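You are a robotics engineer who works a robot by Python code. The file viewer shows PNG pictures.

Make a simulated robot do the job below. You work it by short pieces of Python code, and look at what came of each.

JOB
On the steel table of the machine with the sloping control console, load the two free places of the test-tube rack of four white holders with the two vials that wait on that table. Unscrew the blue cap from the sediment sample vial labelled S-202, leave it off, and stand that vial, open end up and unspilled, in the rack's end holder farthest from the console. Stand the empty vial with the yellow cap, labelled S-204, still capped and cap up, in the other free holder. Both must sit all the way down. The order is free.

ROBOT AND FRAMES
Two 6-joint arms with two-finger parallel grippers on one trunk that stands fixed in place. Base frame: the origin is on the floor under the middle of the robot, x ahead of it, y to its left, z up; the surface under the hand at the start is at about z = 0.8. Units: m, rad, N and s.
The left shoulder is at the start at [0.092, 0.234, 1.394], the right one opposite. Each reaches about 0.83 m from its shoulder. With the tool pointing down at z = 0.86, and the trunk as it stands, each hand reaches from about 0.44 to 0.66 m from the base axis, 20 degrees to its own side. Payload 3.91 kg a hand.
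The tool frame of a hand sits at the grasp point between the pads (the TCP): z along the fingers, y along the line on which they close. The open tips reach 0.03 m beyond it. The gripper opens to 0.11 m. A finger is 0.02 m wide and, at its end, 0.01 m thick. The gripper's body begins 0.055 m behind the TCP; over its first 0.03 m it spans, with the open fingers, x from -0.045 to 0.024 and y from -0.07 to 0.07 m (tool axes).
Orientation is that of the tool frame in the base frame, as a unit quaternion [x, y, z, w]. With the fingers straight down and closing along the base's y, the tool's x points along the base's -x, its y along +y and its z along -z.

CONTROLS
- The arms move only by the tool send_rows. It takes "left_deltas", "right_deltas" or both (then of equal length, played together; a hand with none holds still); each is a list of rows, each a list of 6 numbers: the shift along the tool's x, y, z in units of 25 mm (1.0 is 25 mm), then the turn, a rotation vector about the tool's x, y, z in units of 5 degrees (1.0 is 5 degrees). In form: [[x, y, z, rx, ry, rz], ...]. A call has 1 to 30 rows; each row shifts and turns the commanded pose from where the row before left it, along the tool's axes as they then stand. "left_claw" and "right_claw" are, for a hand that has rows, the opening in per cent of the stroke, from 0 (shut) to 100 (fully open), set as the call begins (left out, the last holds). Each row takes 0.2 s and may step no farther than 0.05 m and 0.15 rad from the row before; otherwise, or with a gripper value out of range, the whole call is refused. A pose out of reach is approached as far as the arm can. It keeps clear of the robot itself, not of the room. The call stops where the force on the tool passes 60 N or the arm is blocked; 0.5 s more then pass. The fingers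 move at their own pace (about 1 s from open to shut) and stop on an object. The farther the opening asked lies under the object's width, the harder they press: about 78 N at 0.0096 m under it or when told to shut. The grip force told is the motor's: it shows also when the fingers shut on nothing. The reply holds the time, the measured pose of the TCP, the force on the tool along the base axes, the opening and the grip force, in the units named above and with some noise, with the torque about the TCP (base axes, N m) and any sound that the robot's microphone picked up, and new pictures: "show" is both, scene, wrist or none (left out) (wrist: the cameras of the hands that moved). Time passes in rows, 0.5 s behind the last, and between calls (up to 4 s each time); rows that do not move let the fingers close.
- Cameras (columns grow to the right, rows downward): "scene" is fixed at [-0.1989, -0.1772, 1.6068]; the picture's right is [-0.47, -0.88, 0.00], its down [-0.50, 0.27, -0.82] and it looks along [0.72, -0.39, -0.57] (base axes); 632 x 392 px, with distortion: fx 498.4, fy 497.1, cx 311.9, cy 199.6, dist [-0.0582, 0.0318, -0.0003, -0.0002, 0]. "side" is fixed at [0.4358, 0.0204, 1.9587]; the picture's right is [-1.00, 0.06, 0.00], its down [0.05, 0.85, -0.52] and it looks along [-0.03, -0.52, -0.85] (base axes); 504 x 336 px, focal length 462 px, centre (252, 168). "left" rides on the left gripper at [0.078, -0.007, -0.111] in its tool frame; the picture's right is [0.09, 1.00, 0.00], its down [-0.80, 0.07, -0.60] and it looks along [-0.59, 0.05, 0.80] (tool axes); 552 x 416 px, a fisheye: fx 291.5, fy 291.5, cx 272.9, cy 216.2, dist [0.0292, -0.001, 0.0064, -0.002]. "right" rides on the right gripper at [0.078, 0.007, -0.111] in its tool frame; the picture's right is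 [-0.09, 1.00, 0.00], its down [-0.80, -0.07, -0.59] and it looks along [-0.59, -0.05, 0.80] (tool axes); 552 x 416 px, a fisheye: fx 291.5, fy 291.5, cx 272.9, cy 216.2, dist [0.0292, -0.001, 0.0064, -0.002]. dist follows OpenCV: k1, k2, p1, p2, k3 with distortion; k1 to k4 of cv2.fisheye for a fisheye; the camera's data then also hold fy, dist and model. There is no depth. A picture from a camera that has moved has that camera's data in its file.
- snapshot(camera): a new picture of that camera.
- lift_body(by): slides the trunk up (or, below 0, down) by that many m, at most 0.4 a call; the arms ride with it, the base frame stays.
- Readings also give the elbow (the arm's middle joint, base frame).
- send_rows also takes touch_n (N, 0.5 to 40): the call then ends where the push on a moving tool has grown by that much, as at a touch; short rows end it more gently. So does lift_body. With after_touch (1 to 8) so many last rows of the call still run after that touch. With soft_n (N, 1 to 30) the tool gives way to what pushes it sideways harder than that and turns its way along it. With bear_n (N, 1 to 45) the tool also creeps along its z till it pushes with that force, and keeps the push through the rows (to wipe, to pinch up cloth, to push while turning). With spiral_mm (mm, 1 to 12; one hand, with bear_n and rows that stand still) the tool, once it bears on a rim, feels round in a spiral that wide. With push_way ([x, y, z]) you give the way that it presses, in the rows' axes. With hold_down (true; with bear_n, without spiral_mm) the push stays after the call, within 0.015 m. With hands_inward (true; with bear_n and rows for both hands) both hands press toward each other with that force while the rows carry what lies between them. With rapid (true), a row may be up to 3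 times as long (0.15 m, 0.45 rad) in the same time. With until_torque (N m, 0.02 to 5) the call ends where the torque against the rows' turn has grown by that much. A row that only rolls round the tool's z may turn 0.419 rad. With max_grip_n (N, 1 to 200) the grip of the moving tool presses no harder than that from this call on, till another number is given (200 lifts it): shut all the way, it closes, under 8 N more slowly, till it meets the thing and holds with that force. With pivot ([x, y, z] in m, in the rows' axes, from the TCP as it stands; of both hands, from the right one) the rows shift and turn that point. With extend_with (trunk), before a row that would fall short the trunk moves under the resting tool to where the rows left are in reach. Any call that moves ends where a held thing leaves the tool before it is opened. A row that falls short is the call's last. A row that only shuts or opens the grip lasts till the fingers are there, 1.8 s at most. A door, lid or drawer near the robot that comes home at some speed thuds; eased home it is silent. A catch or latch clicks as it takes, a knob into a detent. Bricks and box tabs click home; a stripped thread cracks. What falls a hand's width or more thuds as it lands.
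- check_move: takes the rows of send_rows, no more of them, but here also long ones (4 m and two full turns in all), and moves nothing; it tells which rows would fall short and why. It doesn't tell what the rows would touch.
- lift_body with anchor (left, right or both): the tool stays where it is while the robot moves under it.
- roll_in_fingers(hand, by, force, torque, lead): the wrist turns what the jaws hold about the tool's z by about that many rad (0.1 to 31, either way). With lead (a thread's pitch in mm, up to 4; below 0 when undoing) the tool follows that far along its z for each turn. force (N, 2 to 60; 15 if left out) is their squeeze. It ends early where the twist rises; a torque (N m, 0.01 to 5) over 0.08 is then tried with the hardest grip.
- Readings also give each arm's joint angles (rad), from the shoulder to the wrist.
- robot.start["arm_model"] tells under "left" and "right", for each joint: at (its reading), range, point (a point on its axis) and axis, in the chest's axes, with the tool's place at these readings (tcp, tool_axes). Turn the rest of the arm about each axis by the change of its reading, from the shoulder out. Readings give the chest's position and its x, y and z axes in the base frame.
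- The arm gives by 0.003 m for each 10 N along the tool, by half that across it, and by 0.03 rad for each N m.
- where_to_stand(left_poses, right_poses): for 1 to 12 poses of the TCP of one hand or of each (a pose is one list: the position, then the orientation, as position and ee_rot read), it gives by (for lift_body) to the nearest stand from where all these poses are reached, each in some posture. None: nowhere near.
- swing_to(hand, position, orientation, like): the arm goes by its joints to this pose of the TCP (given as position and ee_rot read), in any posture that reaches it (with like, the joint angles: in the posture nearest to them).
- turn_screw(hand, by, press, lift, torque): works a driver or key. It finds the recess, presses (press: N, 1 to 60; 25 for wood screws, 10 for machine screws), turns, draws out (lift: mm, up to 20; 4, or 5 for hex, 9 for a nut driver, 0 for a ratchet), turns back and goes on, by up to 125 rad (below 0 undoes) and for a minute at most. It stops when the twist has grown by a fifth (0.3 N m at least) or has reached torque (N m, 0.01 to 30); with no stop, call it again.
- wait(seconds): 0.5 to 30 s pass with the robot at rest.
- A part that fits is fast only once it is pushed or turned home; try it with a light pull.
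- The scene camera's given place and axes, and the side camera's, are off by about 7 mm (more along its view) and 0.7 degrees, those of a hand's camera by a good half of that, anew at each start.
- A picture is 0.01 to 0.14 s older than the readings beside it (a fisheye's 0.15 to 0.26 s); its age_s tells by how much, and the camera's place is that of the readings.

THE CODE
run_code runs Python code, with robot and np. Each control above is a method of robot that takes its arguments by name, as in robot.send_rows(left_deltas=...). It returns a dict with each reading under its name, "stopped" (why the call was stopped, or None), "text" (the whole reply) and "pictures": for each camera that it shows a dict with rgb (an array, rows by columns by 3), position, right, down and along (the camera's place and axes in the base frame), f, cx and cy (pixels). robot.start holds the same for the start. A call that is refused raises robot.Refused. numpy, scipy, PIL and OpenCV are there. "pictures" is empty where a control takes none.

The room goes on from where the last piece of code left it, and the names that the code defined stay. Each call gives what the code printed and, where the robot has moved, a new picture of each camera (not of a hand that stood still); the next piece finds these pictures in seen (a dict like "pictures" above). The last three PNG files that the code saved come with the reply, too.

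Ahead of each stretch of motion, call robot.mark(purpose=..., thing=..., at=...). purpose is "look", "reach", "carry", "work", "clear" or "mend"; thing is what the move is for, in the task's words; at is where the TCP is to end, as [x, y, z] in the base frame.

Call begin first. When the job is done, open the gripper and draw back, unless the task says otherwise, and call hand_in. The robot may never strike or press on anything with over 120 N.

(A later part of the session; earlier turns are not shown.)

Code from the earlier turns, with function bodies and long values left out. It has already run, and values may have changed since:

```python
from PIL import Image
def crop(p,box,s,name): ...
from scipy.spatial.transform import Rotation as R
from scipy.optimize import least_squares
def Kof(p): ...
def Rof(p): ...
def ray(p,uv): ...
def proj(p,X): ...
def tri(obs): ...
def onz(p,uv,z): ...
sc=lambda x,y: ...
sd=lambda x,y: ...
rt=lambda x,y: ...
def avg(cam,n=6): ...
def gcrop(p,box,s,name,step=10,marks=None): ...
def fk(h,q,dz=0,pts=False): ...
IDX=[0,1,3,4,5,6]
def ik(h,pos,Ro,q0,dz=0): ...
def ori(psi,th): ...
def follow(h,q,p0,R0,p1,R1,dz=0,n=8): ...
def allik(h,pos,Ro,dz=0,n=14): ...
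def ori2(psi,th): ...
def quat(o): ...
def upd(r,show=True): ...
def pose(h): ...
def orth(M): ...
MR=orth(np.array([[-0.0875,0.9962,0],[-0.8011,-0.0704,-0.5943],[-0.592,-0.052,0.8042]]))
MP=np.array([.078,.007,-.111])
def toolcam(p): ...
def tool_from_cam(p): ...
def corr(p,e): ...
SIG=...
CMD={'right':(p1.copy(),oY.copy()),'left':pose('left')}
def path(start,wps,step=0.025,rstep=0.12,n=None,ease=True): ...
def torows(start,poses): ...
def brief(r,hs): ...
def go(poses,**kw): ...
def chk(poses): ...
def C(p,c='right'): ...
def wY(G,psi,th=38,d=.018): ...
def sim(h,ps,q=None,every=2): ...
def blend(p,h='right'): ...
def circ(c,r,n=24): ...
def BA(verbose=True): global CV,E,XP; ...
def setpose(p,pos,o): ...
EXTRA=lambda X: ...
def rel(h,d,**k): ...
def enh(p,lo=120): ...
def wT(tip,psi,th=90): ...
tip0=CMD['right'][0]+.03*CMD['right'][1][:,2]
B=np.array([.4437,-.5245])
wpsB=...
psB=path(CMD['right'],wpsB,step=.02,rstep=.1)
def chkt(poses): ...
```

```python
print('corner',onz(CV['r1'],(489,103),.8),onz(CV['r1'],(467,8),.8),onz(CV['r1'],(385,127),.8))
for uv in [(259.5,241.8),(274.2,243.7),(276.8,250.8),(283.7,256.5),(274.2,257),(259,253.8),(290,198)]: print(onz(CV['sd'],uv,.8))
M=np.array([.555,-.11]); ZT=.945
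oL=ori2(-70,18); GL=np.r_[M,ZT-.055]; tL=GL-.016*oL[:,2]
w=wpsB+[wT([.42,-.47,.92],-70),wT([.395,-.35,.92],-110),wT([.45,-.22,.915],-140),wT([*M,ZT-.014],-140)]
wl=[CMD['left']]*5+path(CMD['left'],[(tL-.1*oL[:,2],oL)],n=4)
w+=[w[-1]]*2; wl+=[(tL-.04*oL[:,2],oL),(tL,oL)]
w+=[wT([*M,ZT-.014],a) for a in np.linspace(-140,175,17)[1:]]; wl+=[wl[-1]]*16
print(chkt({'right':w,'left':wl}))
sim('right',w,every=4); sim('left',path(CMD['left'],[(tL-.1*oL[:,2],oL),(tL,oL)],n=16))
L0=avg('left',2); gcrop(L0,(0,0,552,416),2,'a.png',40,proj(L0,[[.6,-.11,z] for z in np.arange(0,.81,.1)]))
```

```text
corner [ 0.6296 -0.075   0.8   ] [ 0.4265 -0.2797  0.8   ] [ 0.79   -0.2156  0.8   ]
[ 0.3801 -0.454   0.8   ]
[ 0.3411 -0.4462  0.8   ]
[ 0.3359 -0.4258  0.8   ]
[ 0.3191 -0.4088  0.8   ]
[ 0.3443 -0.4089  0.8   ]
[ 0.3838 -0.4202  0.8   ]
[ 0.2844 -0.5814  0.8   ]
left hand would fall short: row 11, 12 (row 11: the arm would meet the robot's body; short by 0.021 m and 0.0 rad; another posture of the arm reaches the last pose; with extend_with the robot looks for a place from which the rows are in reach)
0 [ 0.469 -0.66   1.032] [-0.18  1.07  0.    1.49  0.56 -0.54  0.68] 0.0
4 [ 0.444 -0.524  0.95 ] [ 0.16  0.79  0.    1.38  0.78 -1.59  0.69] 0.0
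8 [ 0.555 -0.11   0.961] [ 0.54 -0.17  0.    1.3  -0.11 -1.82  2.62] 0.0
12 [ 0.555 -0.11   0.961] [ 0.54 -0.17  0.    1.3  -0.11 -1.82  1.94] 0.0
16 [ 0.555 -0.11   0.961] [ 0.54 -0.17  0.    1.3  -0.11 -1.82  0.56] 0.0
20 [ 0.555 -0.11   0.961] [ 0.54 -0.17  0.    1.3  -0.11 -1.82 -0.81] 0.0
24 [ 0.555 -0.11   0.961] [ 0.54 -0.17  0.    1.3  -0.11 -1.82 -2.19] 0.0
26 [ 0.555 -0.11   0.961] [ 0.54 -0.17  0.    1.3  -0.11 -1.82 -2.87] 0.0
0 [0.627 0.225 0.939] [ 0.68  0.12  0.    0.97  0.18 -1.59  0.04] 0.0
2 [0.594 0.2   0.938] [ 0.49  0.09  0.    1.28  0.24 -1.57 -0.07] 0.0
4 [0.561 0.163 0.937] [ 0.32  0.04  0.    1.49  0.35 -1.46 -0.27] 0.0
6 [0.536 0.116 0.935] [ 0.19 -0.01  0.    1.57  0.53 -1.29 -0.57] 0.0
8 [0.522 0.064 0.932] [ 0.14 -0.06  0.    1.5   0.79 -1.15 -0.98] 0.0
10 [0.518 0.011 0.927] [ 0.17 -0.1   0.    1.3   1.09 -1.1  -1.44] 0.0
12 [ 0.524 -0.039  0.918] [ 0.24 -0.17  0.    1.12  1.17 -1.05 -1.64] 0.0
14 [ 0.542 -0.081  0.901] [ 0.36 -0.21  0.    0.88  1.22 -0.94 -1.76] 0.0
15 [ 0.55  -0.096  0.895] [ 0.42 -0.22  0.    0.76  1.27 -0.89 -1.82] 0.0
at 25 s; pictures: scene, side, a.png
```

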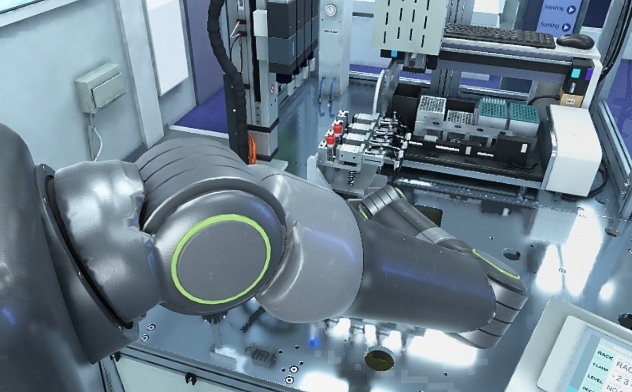

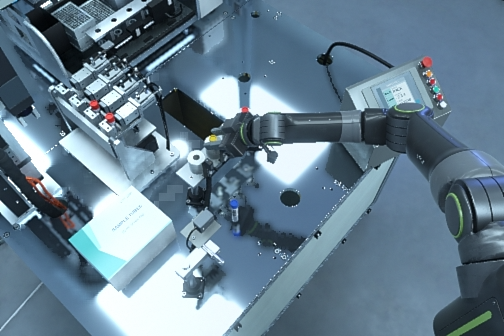

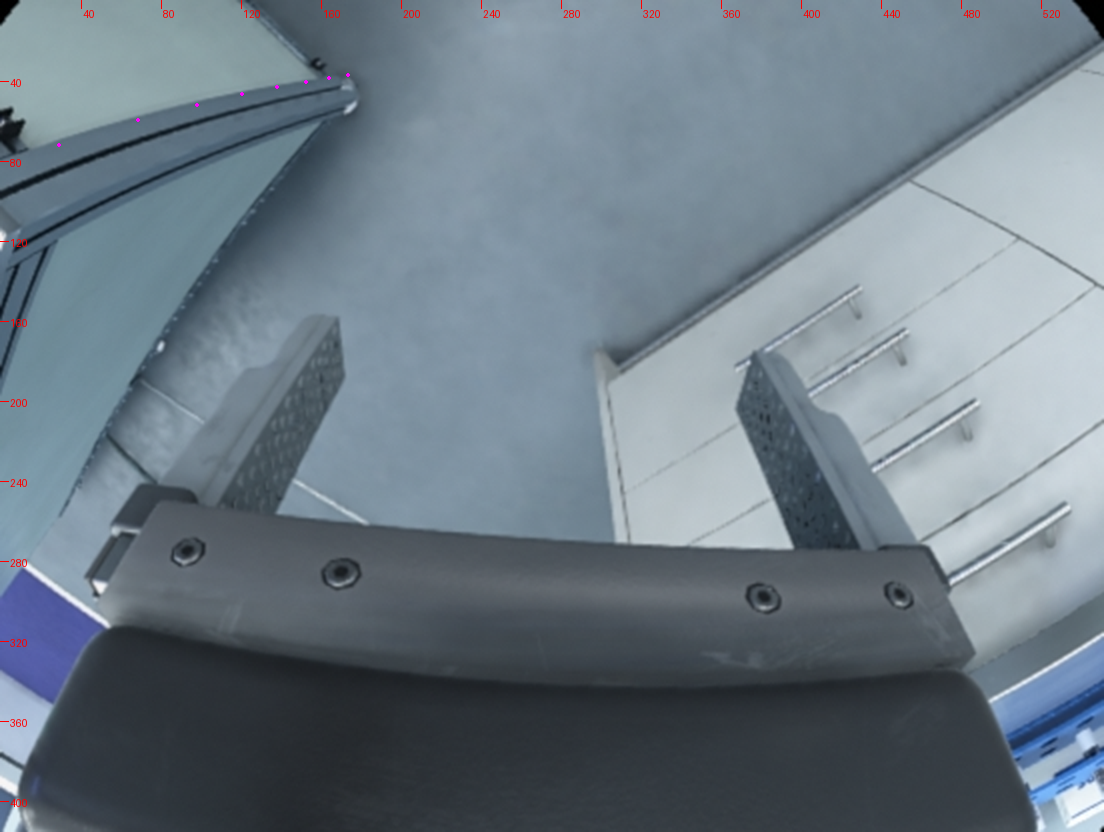

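```python
def test(M,ZT,psi,th,dg=.055,p0=-140):
    oL=ori2(psi,th); GL=np.r_[M,ZT-dg]; tL=GL-.016*oL[:,2]
    w=[wpsB[-1],wT([.395,-.35,.92],-110),wT([.45,-.22,.915],p0),wT([*M,ZT-.014],p0)]
    wl=path(CMD['left'],[(tL-.1*oL[:,2],oL)],n=4)
    w+=[w[-1]]*6; wl+=[(tL-d*oL[:,2],oL) for d in (.08,.06,.04,.02,.01,0)]
    a=chkt({'left':wl})[:110]
    w+=[wT([*M,ZT-.014],a) for a in np.linspace(p0,175,17)[1:]]; wl+=[wl[-1]]*16
    print(M,ZT,psi,th,ik('right',*wT([*M,ZT-.014],-45),[0,.0,0,1.6,0,-1.6,1])[0].round(2),ik('left',tL,oL,[.1,-.2,0,1.,1,-1,-1.8])[0].round(2),'\n   alone:',a,'\n   both:',chkt({'right':w,'left':wl})[:200])
test([.555,-.11],.945,-70,18)
test([.555,-.10],.945,-75,18)
test([.555,-.09],.945,-75,15)
test([.555,-.08],.945,-75,15)
test([.565,-.09],.95,-75,18)
test([.565,-.07],.95,-75,18)
test([.565,-.11],.95,-75,18)
```

```text
[0.555, -0.11] 0.945 -70 18 [ 0.54 -0.17  0.    1.3  -0.11 -1.82  0.97] [ 0.42 -0.22  0.    0.76  1.27 -0.89 -1.82] 
   alone: left hand would fall short: row 8, 9, 10 (row 8: the arm would meet the robot's body; short by 0.007 m and 0.0 
   both: every row is in reach
[0.555, -0.1] 0.945 -75 18 [ 0.54 -0.19  0.    1.29 -0.13 -1.82  0.98] [ 0.48 -0.19  0.    0.69  1.31 -0.98 -1.86] 
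   alone: every row is in reach 
   both: every row is in reach
[0.555, -0.09] 0.945 -75 15 [ 0.55 -0.21  0.    1.28 -0.15 -1.81  0.99] [ 0.48 -0.16  0.    0.64  1.41 -1.01 -1.95] 
   alone: every row is in reach 
   both: every row is in reach
[0.555, -0.08] 0.945 -75 15 [ 0.56 -0.23  0.    1.26 -0.16 -1.8   1.  ] [ 0.47 -0.15  0.    0.67  1.41 -1.02 -1.93] 
   alone: every row is in reach 
   both: every row is in reach
[0.565, -0.09] 0.95 -75 18 [ 0.58 -0.19  0.    1.24 -0.13 -1.81  1.  ] [ 0.5  -0.16  0.    0.68  1.32 -0.99 -1.86] 
   alone: every row is in reach 
   both: every row is in reach
[0.565, -0.07] 0.95 -75 18 [ 0.6  -0.23  0.    1.21 -0.15 -1.79  1.02] [ 0.48 -0.13  0.    0.72  1.32 -1.03 -1.84] 
   alone: every row is in reach 
   both: every row is in reach
[0.565, -0.11] 0.95 -75 18 [ 0.57 -0.15  0.    1.27 -0.1  -1.82  0.98] [ 0.53 -0.19  0.    0.63  1.33 -0.96 -1.88] 
   alone: every row is in reach 
   both: every row is in reach
at 25 s; pictures: scene, side
```

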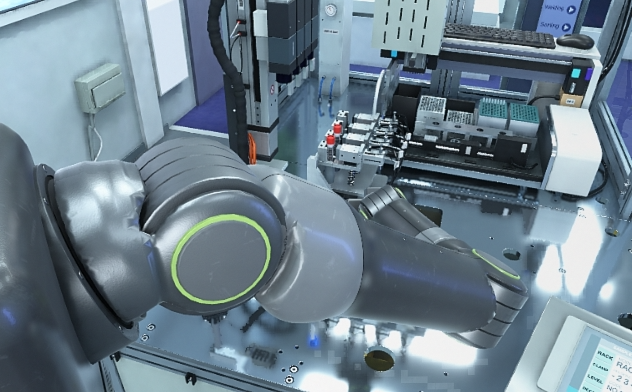

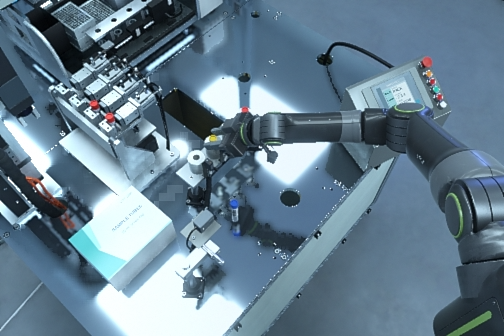

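```python
robot.mark(purpose='reach',thing='blue cap of the sediment vial S-202',at=[*B,.917])
r=go({'right':psB},right_claw=36)
R10=blend(avg('right',4))
gcrop(R10,(200,70,340,230),7,'a.png',10,proj(C(R10),np.r_[circ(XP['blue'],.01),circ(XP['blue']-[0,0,.101],.008)]))
SD10=avg('side',4); gcrop(SD10,(170,90,270,180),9,'b.png')
```

```text
t 29.4 stopped None
right [0.4422, -0.5241, 0.9511] cmd [ 0.4437 -0.5245  0.95  ] rot err deg [-0.06  0.15  0.08] F [-0.5, -0.1, -0.1] T [0.0, 0.01, -0.04] w 0.04 g 0.0 q [0.161, 0.791, 0.0, 1.386, 0.78, -1.593, 0.693]
  > right joints allow a turn about the tool's z of: [2.269, -3.665]
cam [ 0.4436 -0.5241  0.9525] read [ 0.4422 -0.5241  0.9511] cmd [ 0.4437 -0.5245  0.95  ]
at 29 s; pictures: scene, right, side, a.png, b.png
```

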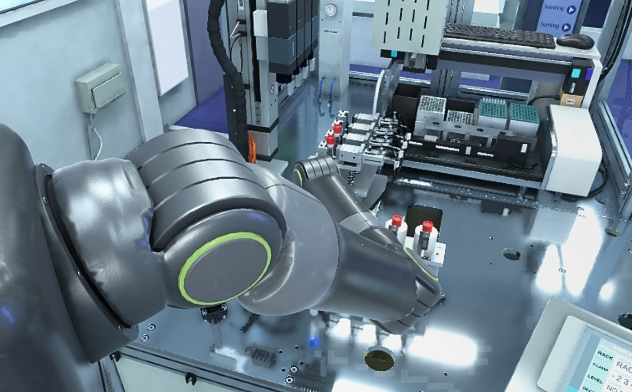

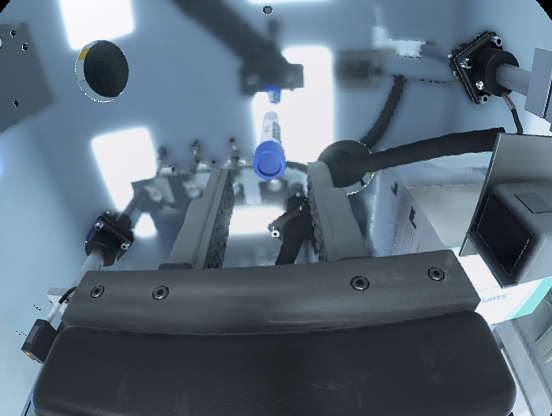

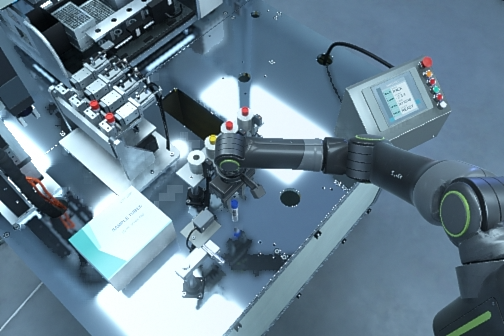

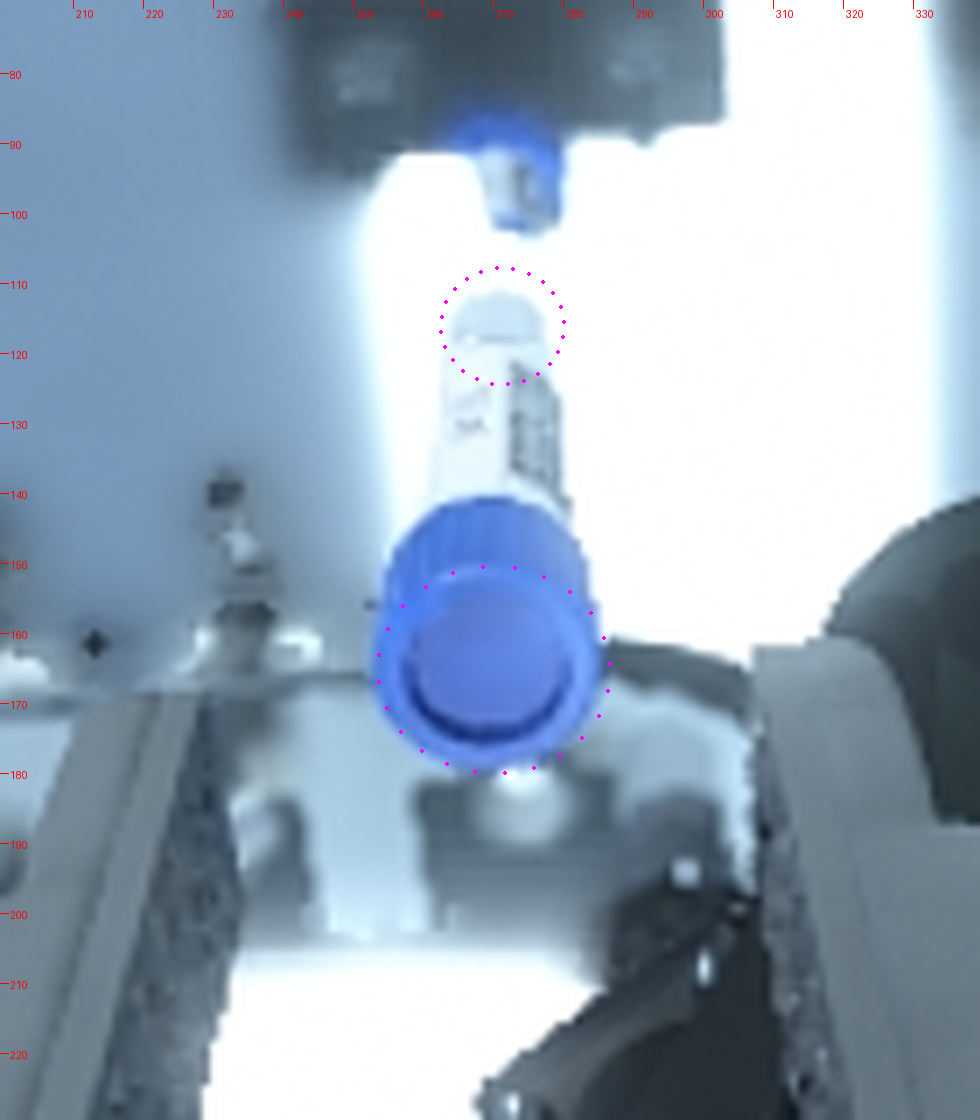

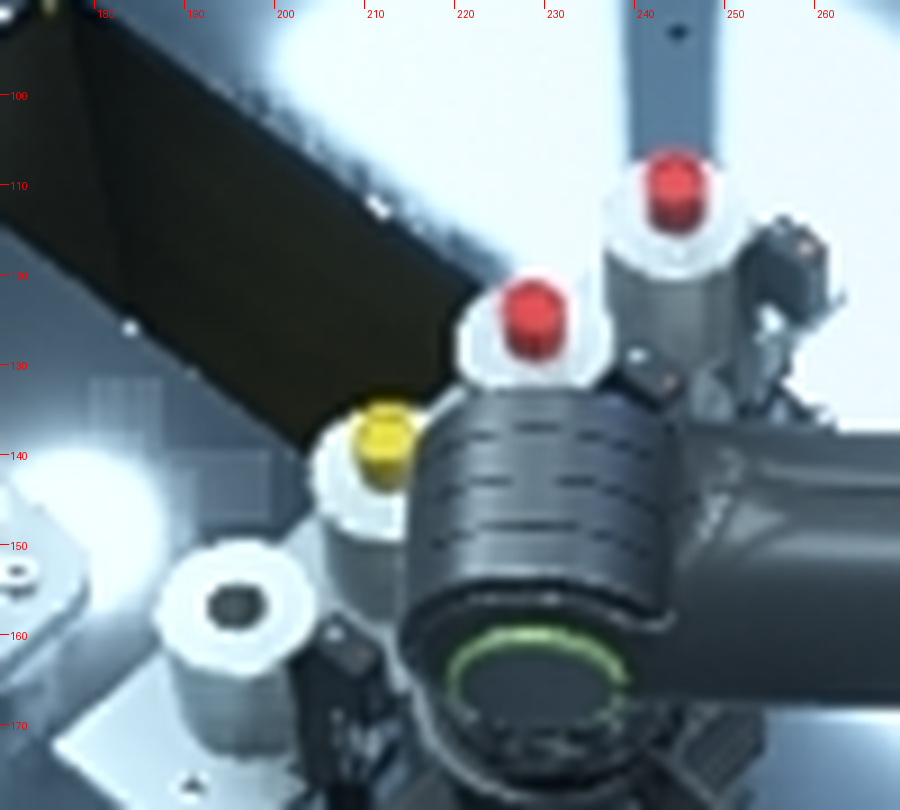

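```python
c=onz(C(R10),(269.3,164.6),.9012); d=c-R10['tcp']; print(c,R10['o'].T@d)
tgt=np.r_[CMD['right'][0][:2]+d[:2],.917]; print(tgt)
r=go({'right':path(CMD['right'],[(tgt,CMD['right'][1])],n=4)})
r=go({'right':[CMD['right']]},right_claw=0,max_grip_n=25)
R11=blend(avg('right',4))
ax=np.array([R11['tcp']+z*R11['o'][:,2] for z in (.017,)])
gcrop(R11,(200,90,340,250),7,'a.png',10,proj(C(R11),np.r_[ax,circ(ax[0],.01),circ(ax[0]-[0,0,.101],.008)]))
```

```text
[ 0.4429 -0.5245  0.9012] [-0.0001 -0.0002  0.0499]
[ 0.4435 -0.5247  0.917 ]
t 30.4 stopped None
right [0.4414, -0.524, 0.9169] cmd [ 0.4435 -0.5247  0.917 ] rot err deg [-0.06  0.15  0.08] F [-0.1, 0.1, -0.6] T [-0.04, -0.02, 0.02] w 0.04 g 0.1 q [0.161, 0.738, 0.0, 1.302, 0.73, -1.525, 0.644]
  > right joints allow a turn about the tool's z of: [2.269, -3.491]
t 32.4 stopped None
right [0.4406, -0.5242, 0.9184] cmd [ 0.4435 -0.5247  0.917 ] rot err deg [0.34 0.23 0.18] F [0.3, 0.1, 0.5] T [0.0, -0.01, 0.03] w 0.0191 g 20.3 q [0.164, 0.74, 0.0, 1.297, 0.737, -1.527, 0.641]
  > right joints allow a turn about the tool's z of: [2.269, -3.491]
cam [ 0.4419 -0.5251  0.9193] read [ 0.4406 -0.5242  0.9184] cmd [ 0.4435 -0.5247  0.917 ]
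at 32 s; pictures: scene, right, side, a.png
```

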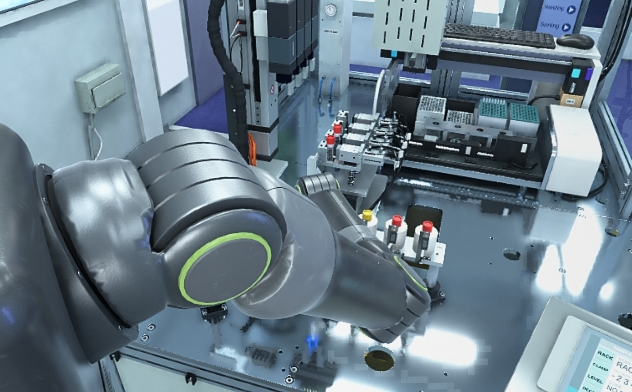

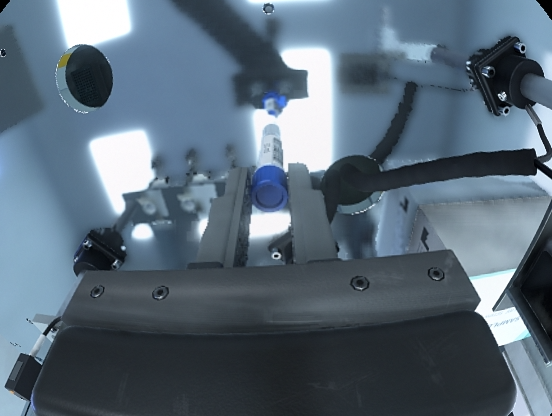

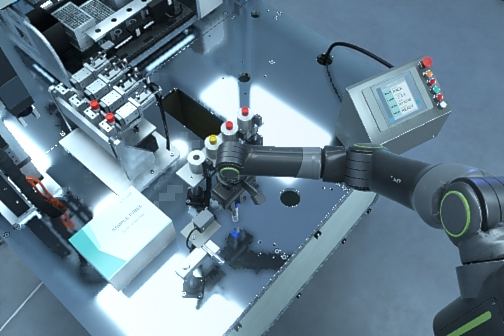

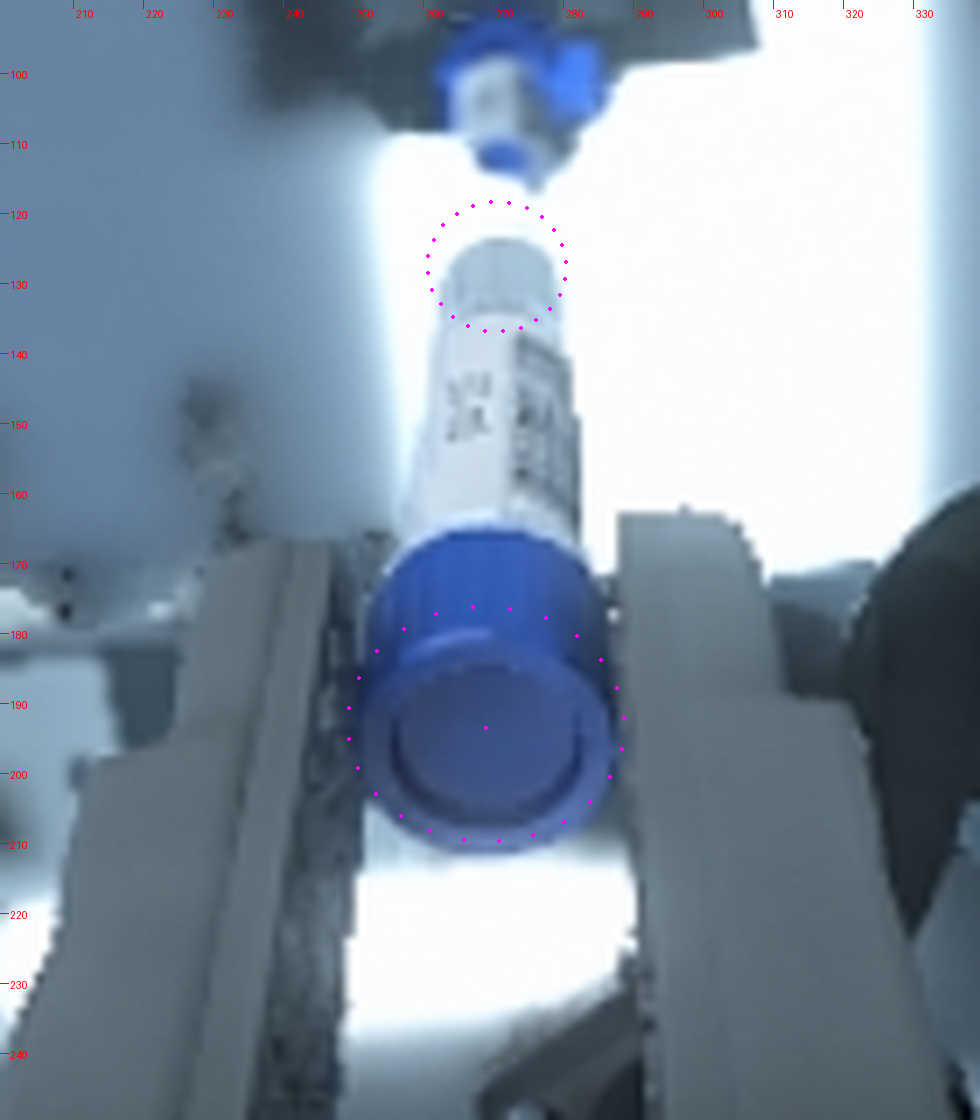

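```python
M=np.array([.565,-.085]); ZT=.95
oL=ori2(-75,16); GL=np.r_[M,ZT-.052]; tL=GL-.014*oL[:,2]
w=[wT([.441,-.519,.912],-46),wT([.415,-.46,.922],-62),wT([.397,-.37,.918],-82),wT([.42,-.275,.914],-102),wT([.495,-.185,.924],-122),wT([*M,ZT-.013],-142)]
psR=path(CMD['right'],w,step=.025,rstep=.12,n=30); psL=[CMD['left']]*8+path(CMD['left'],[(tL-.075*oL[:,2],oL)],n=22)
t=chkt({'right':psR,'left':psL}); print(t); sim('right',psR,every=3)
if t.startswith('every'):
    robot.mark(purpose='carry',thing='sediment vial S-202 to the left hand',at=psR[-1][0].tolist())
    r=go({'right':psR,'left':psL},left_claw=40)
    R12=blend(avg('right',3)); L1=avg('left',4)
    gcrop(L1,(170,100,380,280),6,'a.png',10,proj(L1,[np.r_[M,z] for z in np.arange(ZT-.1,ZT+.001,.01)]))
```

```text
every row is in reach
0 [ 0.443 -0.524  0.928] [ 0.17  0.75  0.    1.32  0.74 -1.55  0.66] 0.0
3 [ 0.435 -0.507  0.947] [ 0.13  0.77  0.    1.45  0.76 -1.61  0.83] 0.0
6 [ 0.414 -0.457  0.952] [ 0.06  0.71  0.    1.65  0.71 -1.69  1.16] 0.0
9 [ 0.4  -0.4   0.95] [ 0.03  0.58  0.    1.8   0.59 -1.79  1.45] 0.0
12 [ 0.401 -0.337  0.946] [ 0.04  0.37  0.    1.87  0.4  -1.89  1.68] 0.0
15 [ 0.421 -0.273  0.944] [ 0.11  0.16  0.    1.85  0.17 -1.95  1.86] 0.0
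18 [ 0.46  -0.223  0.948] [ 0.22  0.02  0.    1.73  0.02 -1.95  2.04] 0.0
21 [ 0.501 -0.177  0.955] [ 0.35 -0.07  0.    1.58 -0.06 -1.92  2.25] 0.0
24 [ 0.532 -0.135  0.96 ] [ 0.45 -0.14  0.    1.44 -0.11 -1.88  2.44] 0.0
27 [ 0.555 -0.101  0.965] [ 0.54 -0.19  0.    1.3  -0.13 -1.83  2.61] 0.0
29 [ 0.565 -0.085  0.967] [ 0.59 -0.2   0.    1.23 -0.13 -1.81  2.69] 0.0
t 39.5 stopped None
right [0.5643, -0.0871, 0.9675] cmd [ 0.565 -0.085  0.967] rot err deg [ 0.29 -0.14  0.07] F [0.0, -0.1, 0.3] T [-0.02, 0.01, -0.02] w 0.0191 g 20.7 q [0.581, -0.197, 0.0, 1.248, -0.129, -1.806, 2.69]
left [0.5413, -0.0019, 0.9249] cmd [ 0.5429 -0.0024  0.9225] rot err deg [-0.11 -0.03 -0.03] F [0.7, -0.5, -0.5] T [0.01, -0.03, 0.01] w 0.0437 g 0.0 q [0.337, -0.063, 0.0, 1.009, 1.321, -1.15, -1.714]
  > left joints allow a turn about the tool's z of: [1.222, -4.712]
  > right joints allow a turn about the tool's z of: [0.175, -5.585]
cam [ 0.5631 -0.0872  0.9682] read [ 0.5643 -0.0871  0.9675] cmd [ 0.565 -0.085  0.967]
at 40 s; pictures: scene, right, left, side, a.png
```

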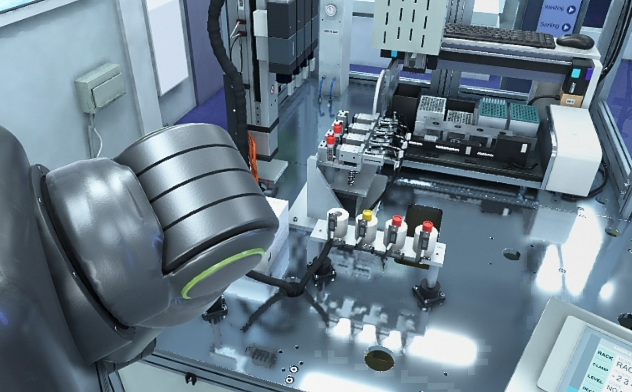

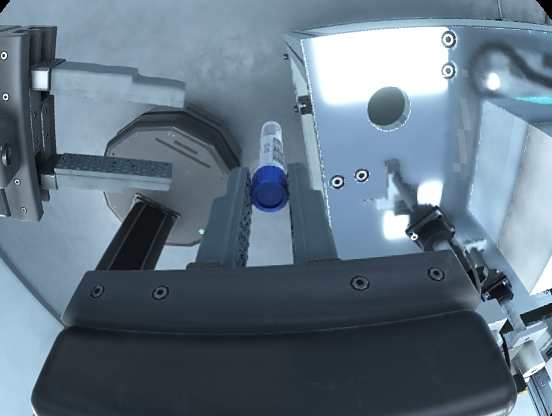

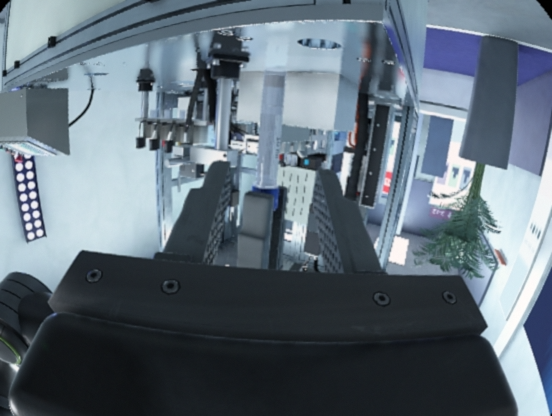

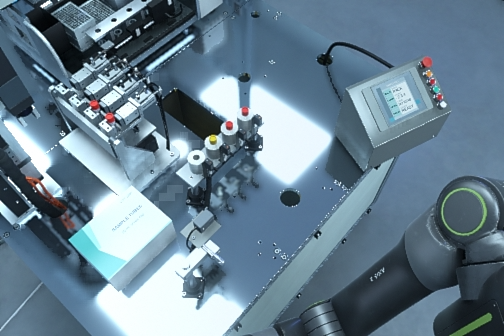

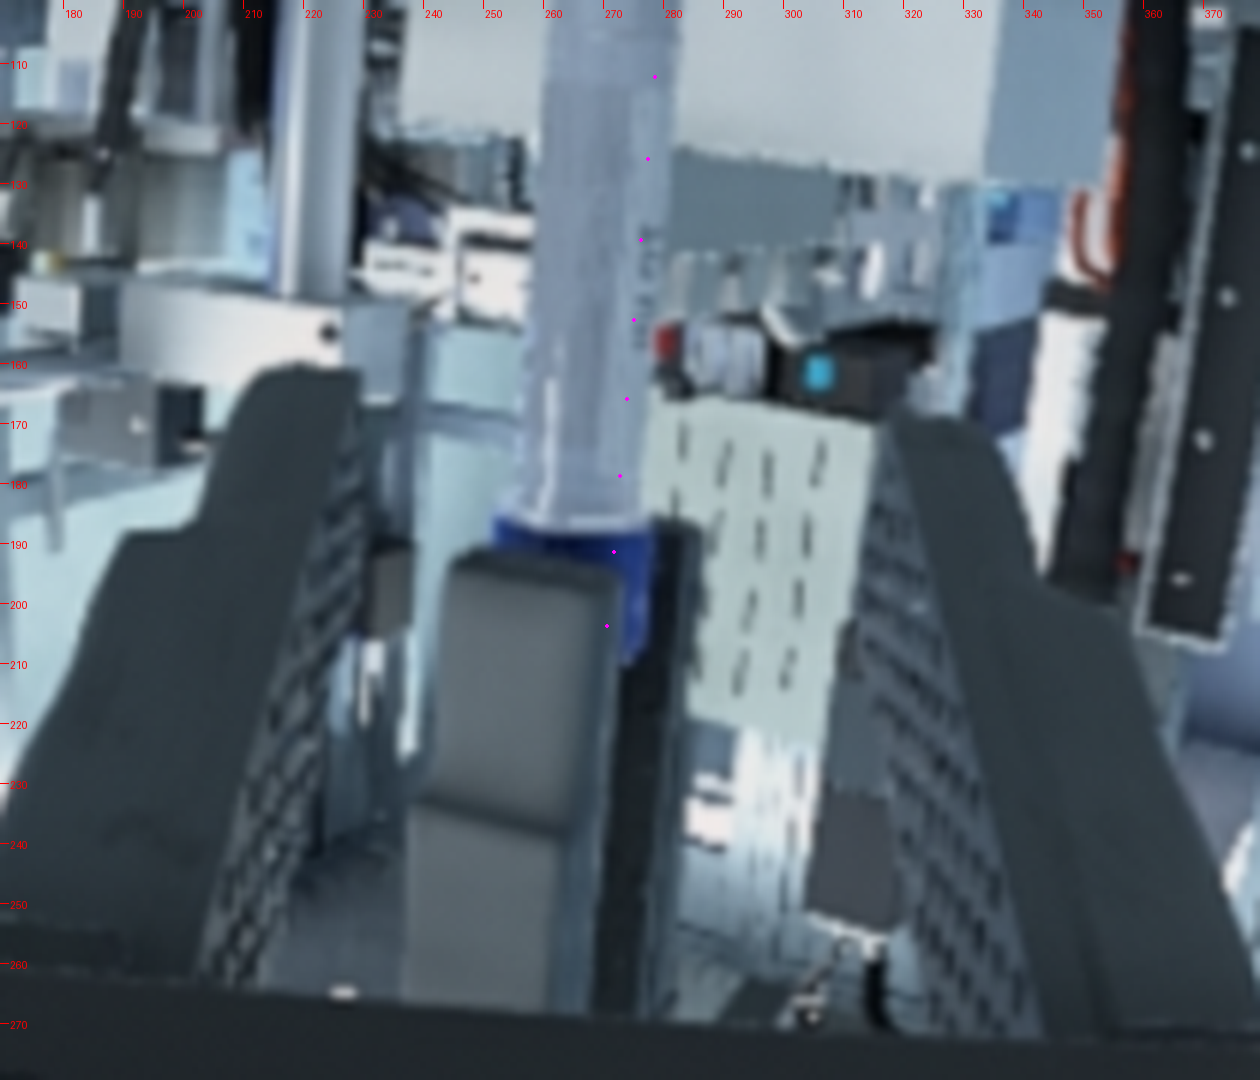

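```python
MRL=orth(MR*np.array([[-1,1,-1],[1,-1,1],[1,-1,1]])); MPL=MP*[1,-1,1]
def toolcamL(p): q=dict(p); q.update(position=MPL,right=MRL[0],down=MRL[1],along=MRL[2]); return q
print(Rof(L1)@pose('left')[1],MRL)
fx=[([.01,-.0219,.03],(229.3,161)),([.01,.0219,.03],(317.3,168.8)),([-.01,-.0219,.03],(230,192)),([-.01,.0219,.03],(312,199)),([.01,-.055,.03],(168,158)),([.01,.055,.03],(376.5,175)),([-.01,-.055,.03],(172,188)),([-.01,.055,.03],(367.5,204))]
s=least_squares(lambda e:np.r_[np.ravel([proj(corr(toolcamL(L1),e),X)[0]-uv for X,uv in fx]),e/SIG['left']],np.zeros(6),x_scale=1e-3); EL=s.x; print(EL,s.fun.round(1))
LT=corr(toolcamL(L1),EL)
ys=[]
for uv in [(271.2,110),(266,180)]:
    o_,d_=ray(LT,uv); hd=oL.T@np.array([np.cos(np.radians(-75)),np.sin(np.radians(-75)),0]); Gt=oL.T@(np.array([.563,-.0875,.9])-pose('left')[0])
    X=o_+d_*((Gt-o_)@hd)/(d_@hd); print(X); ys.append(X[1])
dy=np.mean(ys); tL2=tL+dy*oL[:,1]+.001*oL[:,2]; print(dy,tL2)
ps=path(CMD['left'],[(tL2,oL)],step=.014); t=chkt({'left':ps}); print(t)
if t.startswith('every') and abs(dy)<.005:
    robot.mark(purpose='reach',thing='body of the sediment vial S-202',at=tL2.tolist())
    r=go({'left':ps})
    L2=avg('left',4); R13=blend(avg('right',3))
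    gcrop(L2,(170,60,380,280),5,'a.png',10,proj(LT,[[0,0,.014]+k*oL[2] for k in np.arange(-.05,.05,.01)]))
    gcrop(R13,(150,70,350,250),6,'b.png')
```

```text
[[ 0.0875  0.9962 -0.0016]
 [-0.8021  0.0695 -0.5931]
 [-0.5907  0.0532  0.8051]] [[ 0.0875  0.9962  0.    ]
 [-0.8011  0.0704 -0.5943]
 [-0.592   0.052   0.8042]]
[ 0.0005 -0.0022  0.0077  0.0008  0.0004  0.0028] [ 1.8 -0.7 -0.7 -1.5  0.6  1.6 -1.5  0.7  0.6 -1.  -0.2 -1.1  0.   1.7 -0.6  0.5  0.2 -0.9  3.1  0.2  0.1  0.6]
[ 0.0189 -0.0028  0.0973]
[-0.03   -0.0022  0.0833]
-0.002488181046621345 [ 0.5594 -0.0736  0.9016]
every row is in reach
t 42.1 stopped None
left [0.5594, -0.0725, 0.9035] cmd [ 0.5594 -0.0736  0.9016] rot err deg [-0.11 -0.03 -0.03] F [0.5, 1.1, -0.1] T [0.0, -0.03, 0.0] w 0.0437 g 0.1 q [0.496, -0.159, 0.0, 0.668, 1.375, -1.005, -1.899]
  > left joints allow a turn about the tool's z of: [1.047, -4.887]
cam [ 0.563  -0.0871  0.968 ] read [ 0.5642 -0.0871  0.9673] cmd [ 0.565 -0.085  0.967]
at 42 s; pictures: scene, left, side, a.png, b.png
```

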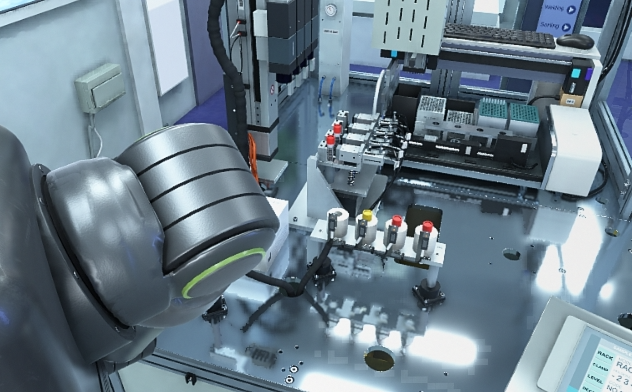

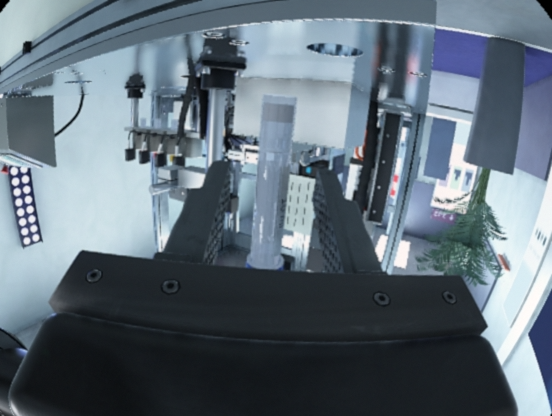

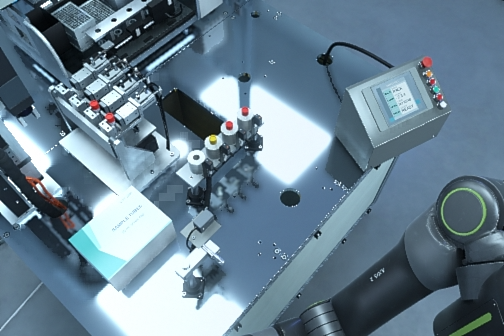

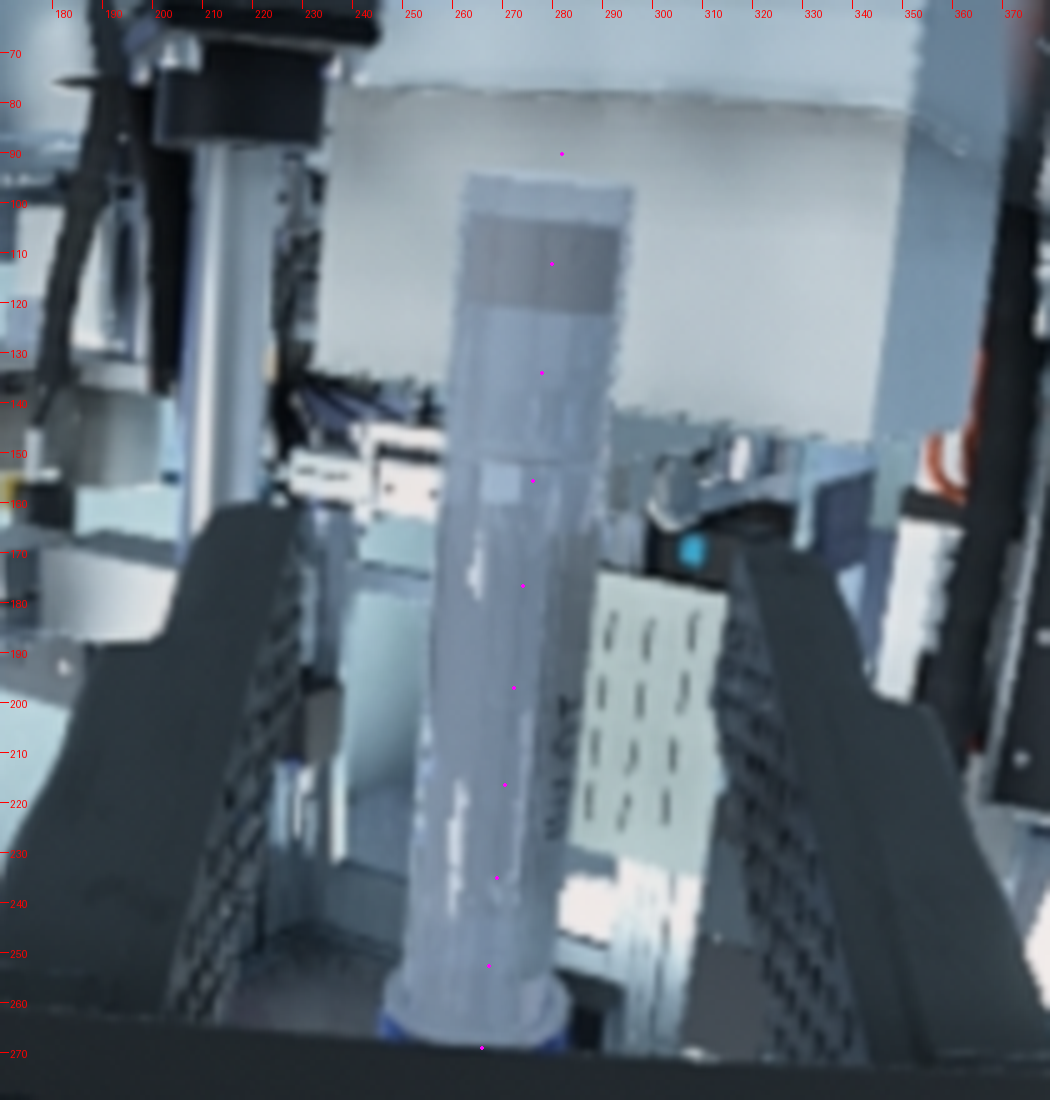

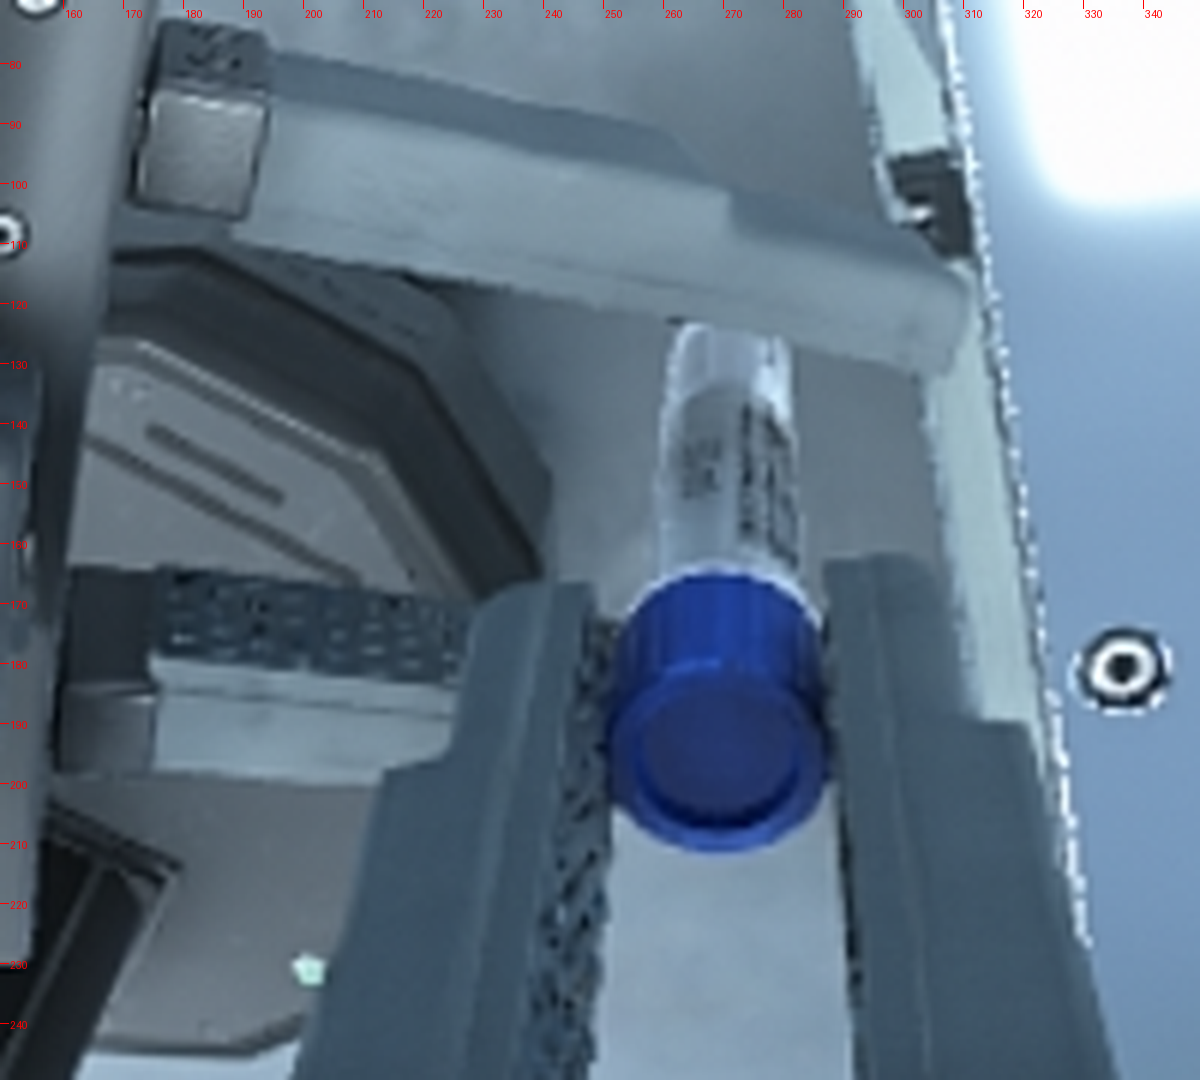

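```python
r=go({'left':[CMD['left']]},left_claw=0,max_grip_n=45); brief(r,['right'])
L3=avg('left',3); R14=avg('right',3)
robot.mark(purpose='work',thing='blue cap: unscrew',at=(CMD['right'][0]+[0,0,.003]).tolist())
U0=CMD['right']; AX=U0[0]+U0[1]@[-.0008,0,0]; ANG=0.
def turn(da,n,pitch=.0025,**kw):
    global ANG
    p,o=CMD['right']; ps=[]
    for s in np.linspace(0,1,n+1)[1:]:
        Rz=R.from_rotvec([0,0,da*s]).as_matrix(); a=np.r_[AX[:2],p[2]]
        ps.append((a+Rz@(p-a)+[0,0,pitch*da*s/2/np.pi],Rz@o))
    r=go({'right':ps},**kw); brief(r,['left']); ANG+=da; return r
r=turn(0.7,6,max_grip_n=45,right_claw=0)
L4=avg('left',3); R15=avg('right',3)
def pair(ps,box,s,name):
    ims=[Image.fromarray(p['rgb']).crop(box).resize(((box[2]-box[0])*s,(box[3]-box[1])*s),Image.LANCZOS) for p in ps]
    Image.fromarray(np.hstack([np.array(i) for i in ims])).save(name)
pair([L3,L4],(220,80,330,280),5,'a.png'); pair([R14,R15],(210,100,330,230),6,'b.png')
```

```text
t 44.2 stopped None
left [0.5591, -0.072, 0.9038] cmd [ 0.5594 -0.0736  0.9016] rot err deg [-0.06  0.04 -0.07] F [-0.8, -1.6, 0.9] T [0.06, -0.03, 0.0] w 0.0145 g 39.3 q [0.492, -0.159, 0.0, 0.675, 1.372, -1.007, -1.894]
  > left joints allow a turn about the tool's z of: [1.047, -4.887]
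t 44.2 stopped None
right [0.5646, -0.0867, 0.9678] cmd [ 0.565 -0.085  0.967] rot err deg [ 0.4  -0.1   0.07] F [1.3, 1.3, 0.9] T [0.0, -0.02, -0.01] w 0.0191 g 20.6 q [0.581, -0.199, 0.0, 1.25, -0.129, -1.806, 2.69]
  > left joints allow a turn about the tool's z of: [1.047, -4.887]
t 45.7 stopped None
right [0.5637, -0.0857, 0.9667] cmd [ 0.5645 -0.0847  0.9673] rot err deg [0.02 0.16 0.13] F [-0.3, 0.3, 2.2] T [0.02, 0.03, -0.25] w 0.0186 g 43.9 q [0.583, -0.202, 0.0, 1.243, -0.134, -1.808, 1.991]
  > right joints allow a turn about the tool's z of: [0.873, -4.887]
t 45.7 stopped None
left [0.5594, -0.0722, 0.9033] cmd [ 0.5594 -0.0736  0.9016] rot err deg [-0.12  0.12  0.58] F [0.0, -0.2, -0.6] T [0.04, 0.02, 0.3] w 0.0148 g 40.6 q [0.489, -0.161, 0.0, 0.677, 1.374, -0.998, -1.892]
  > right joints allow a turn about the tool's z of: [0.873, -4.887]
at 46 s; pictures: scene, right, left, side, a.png, b.png
```

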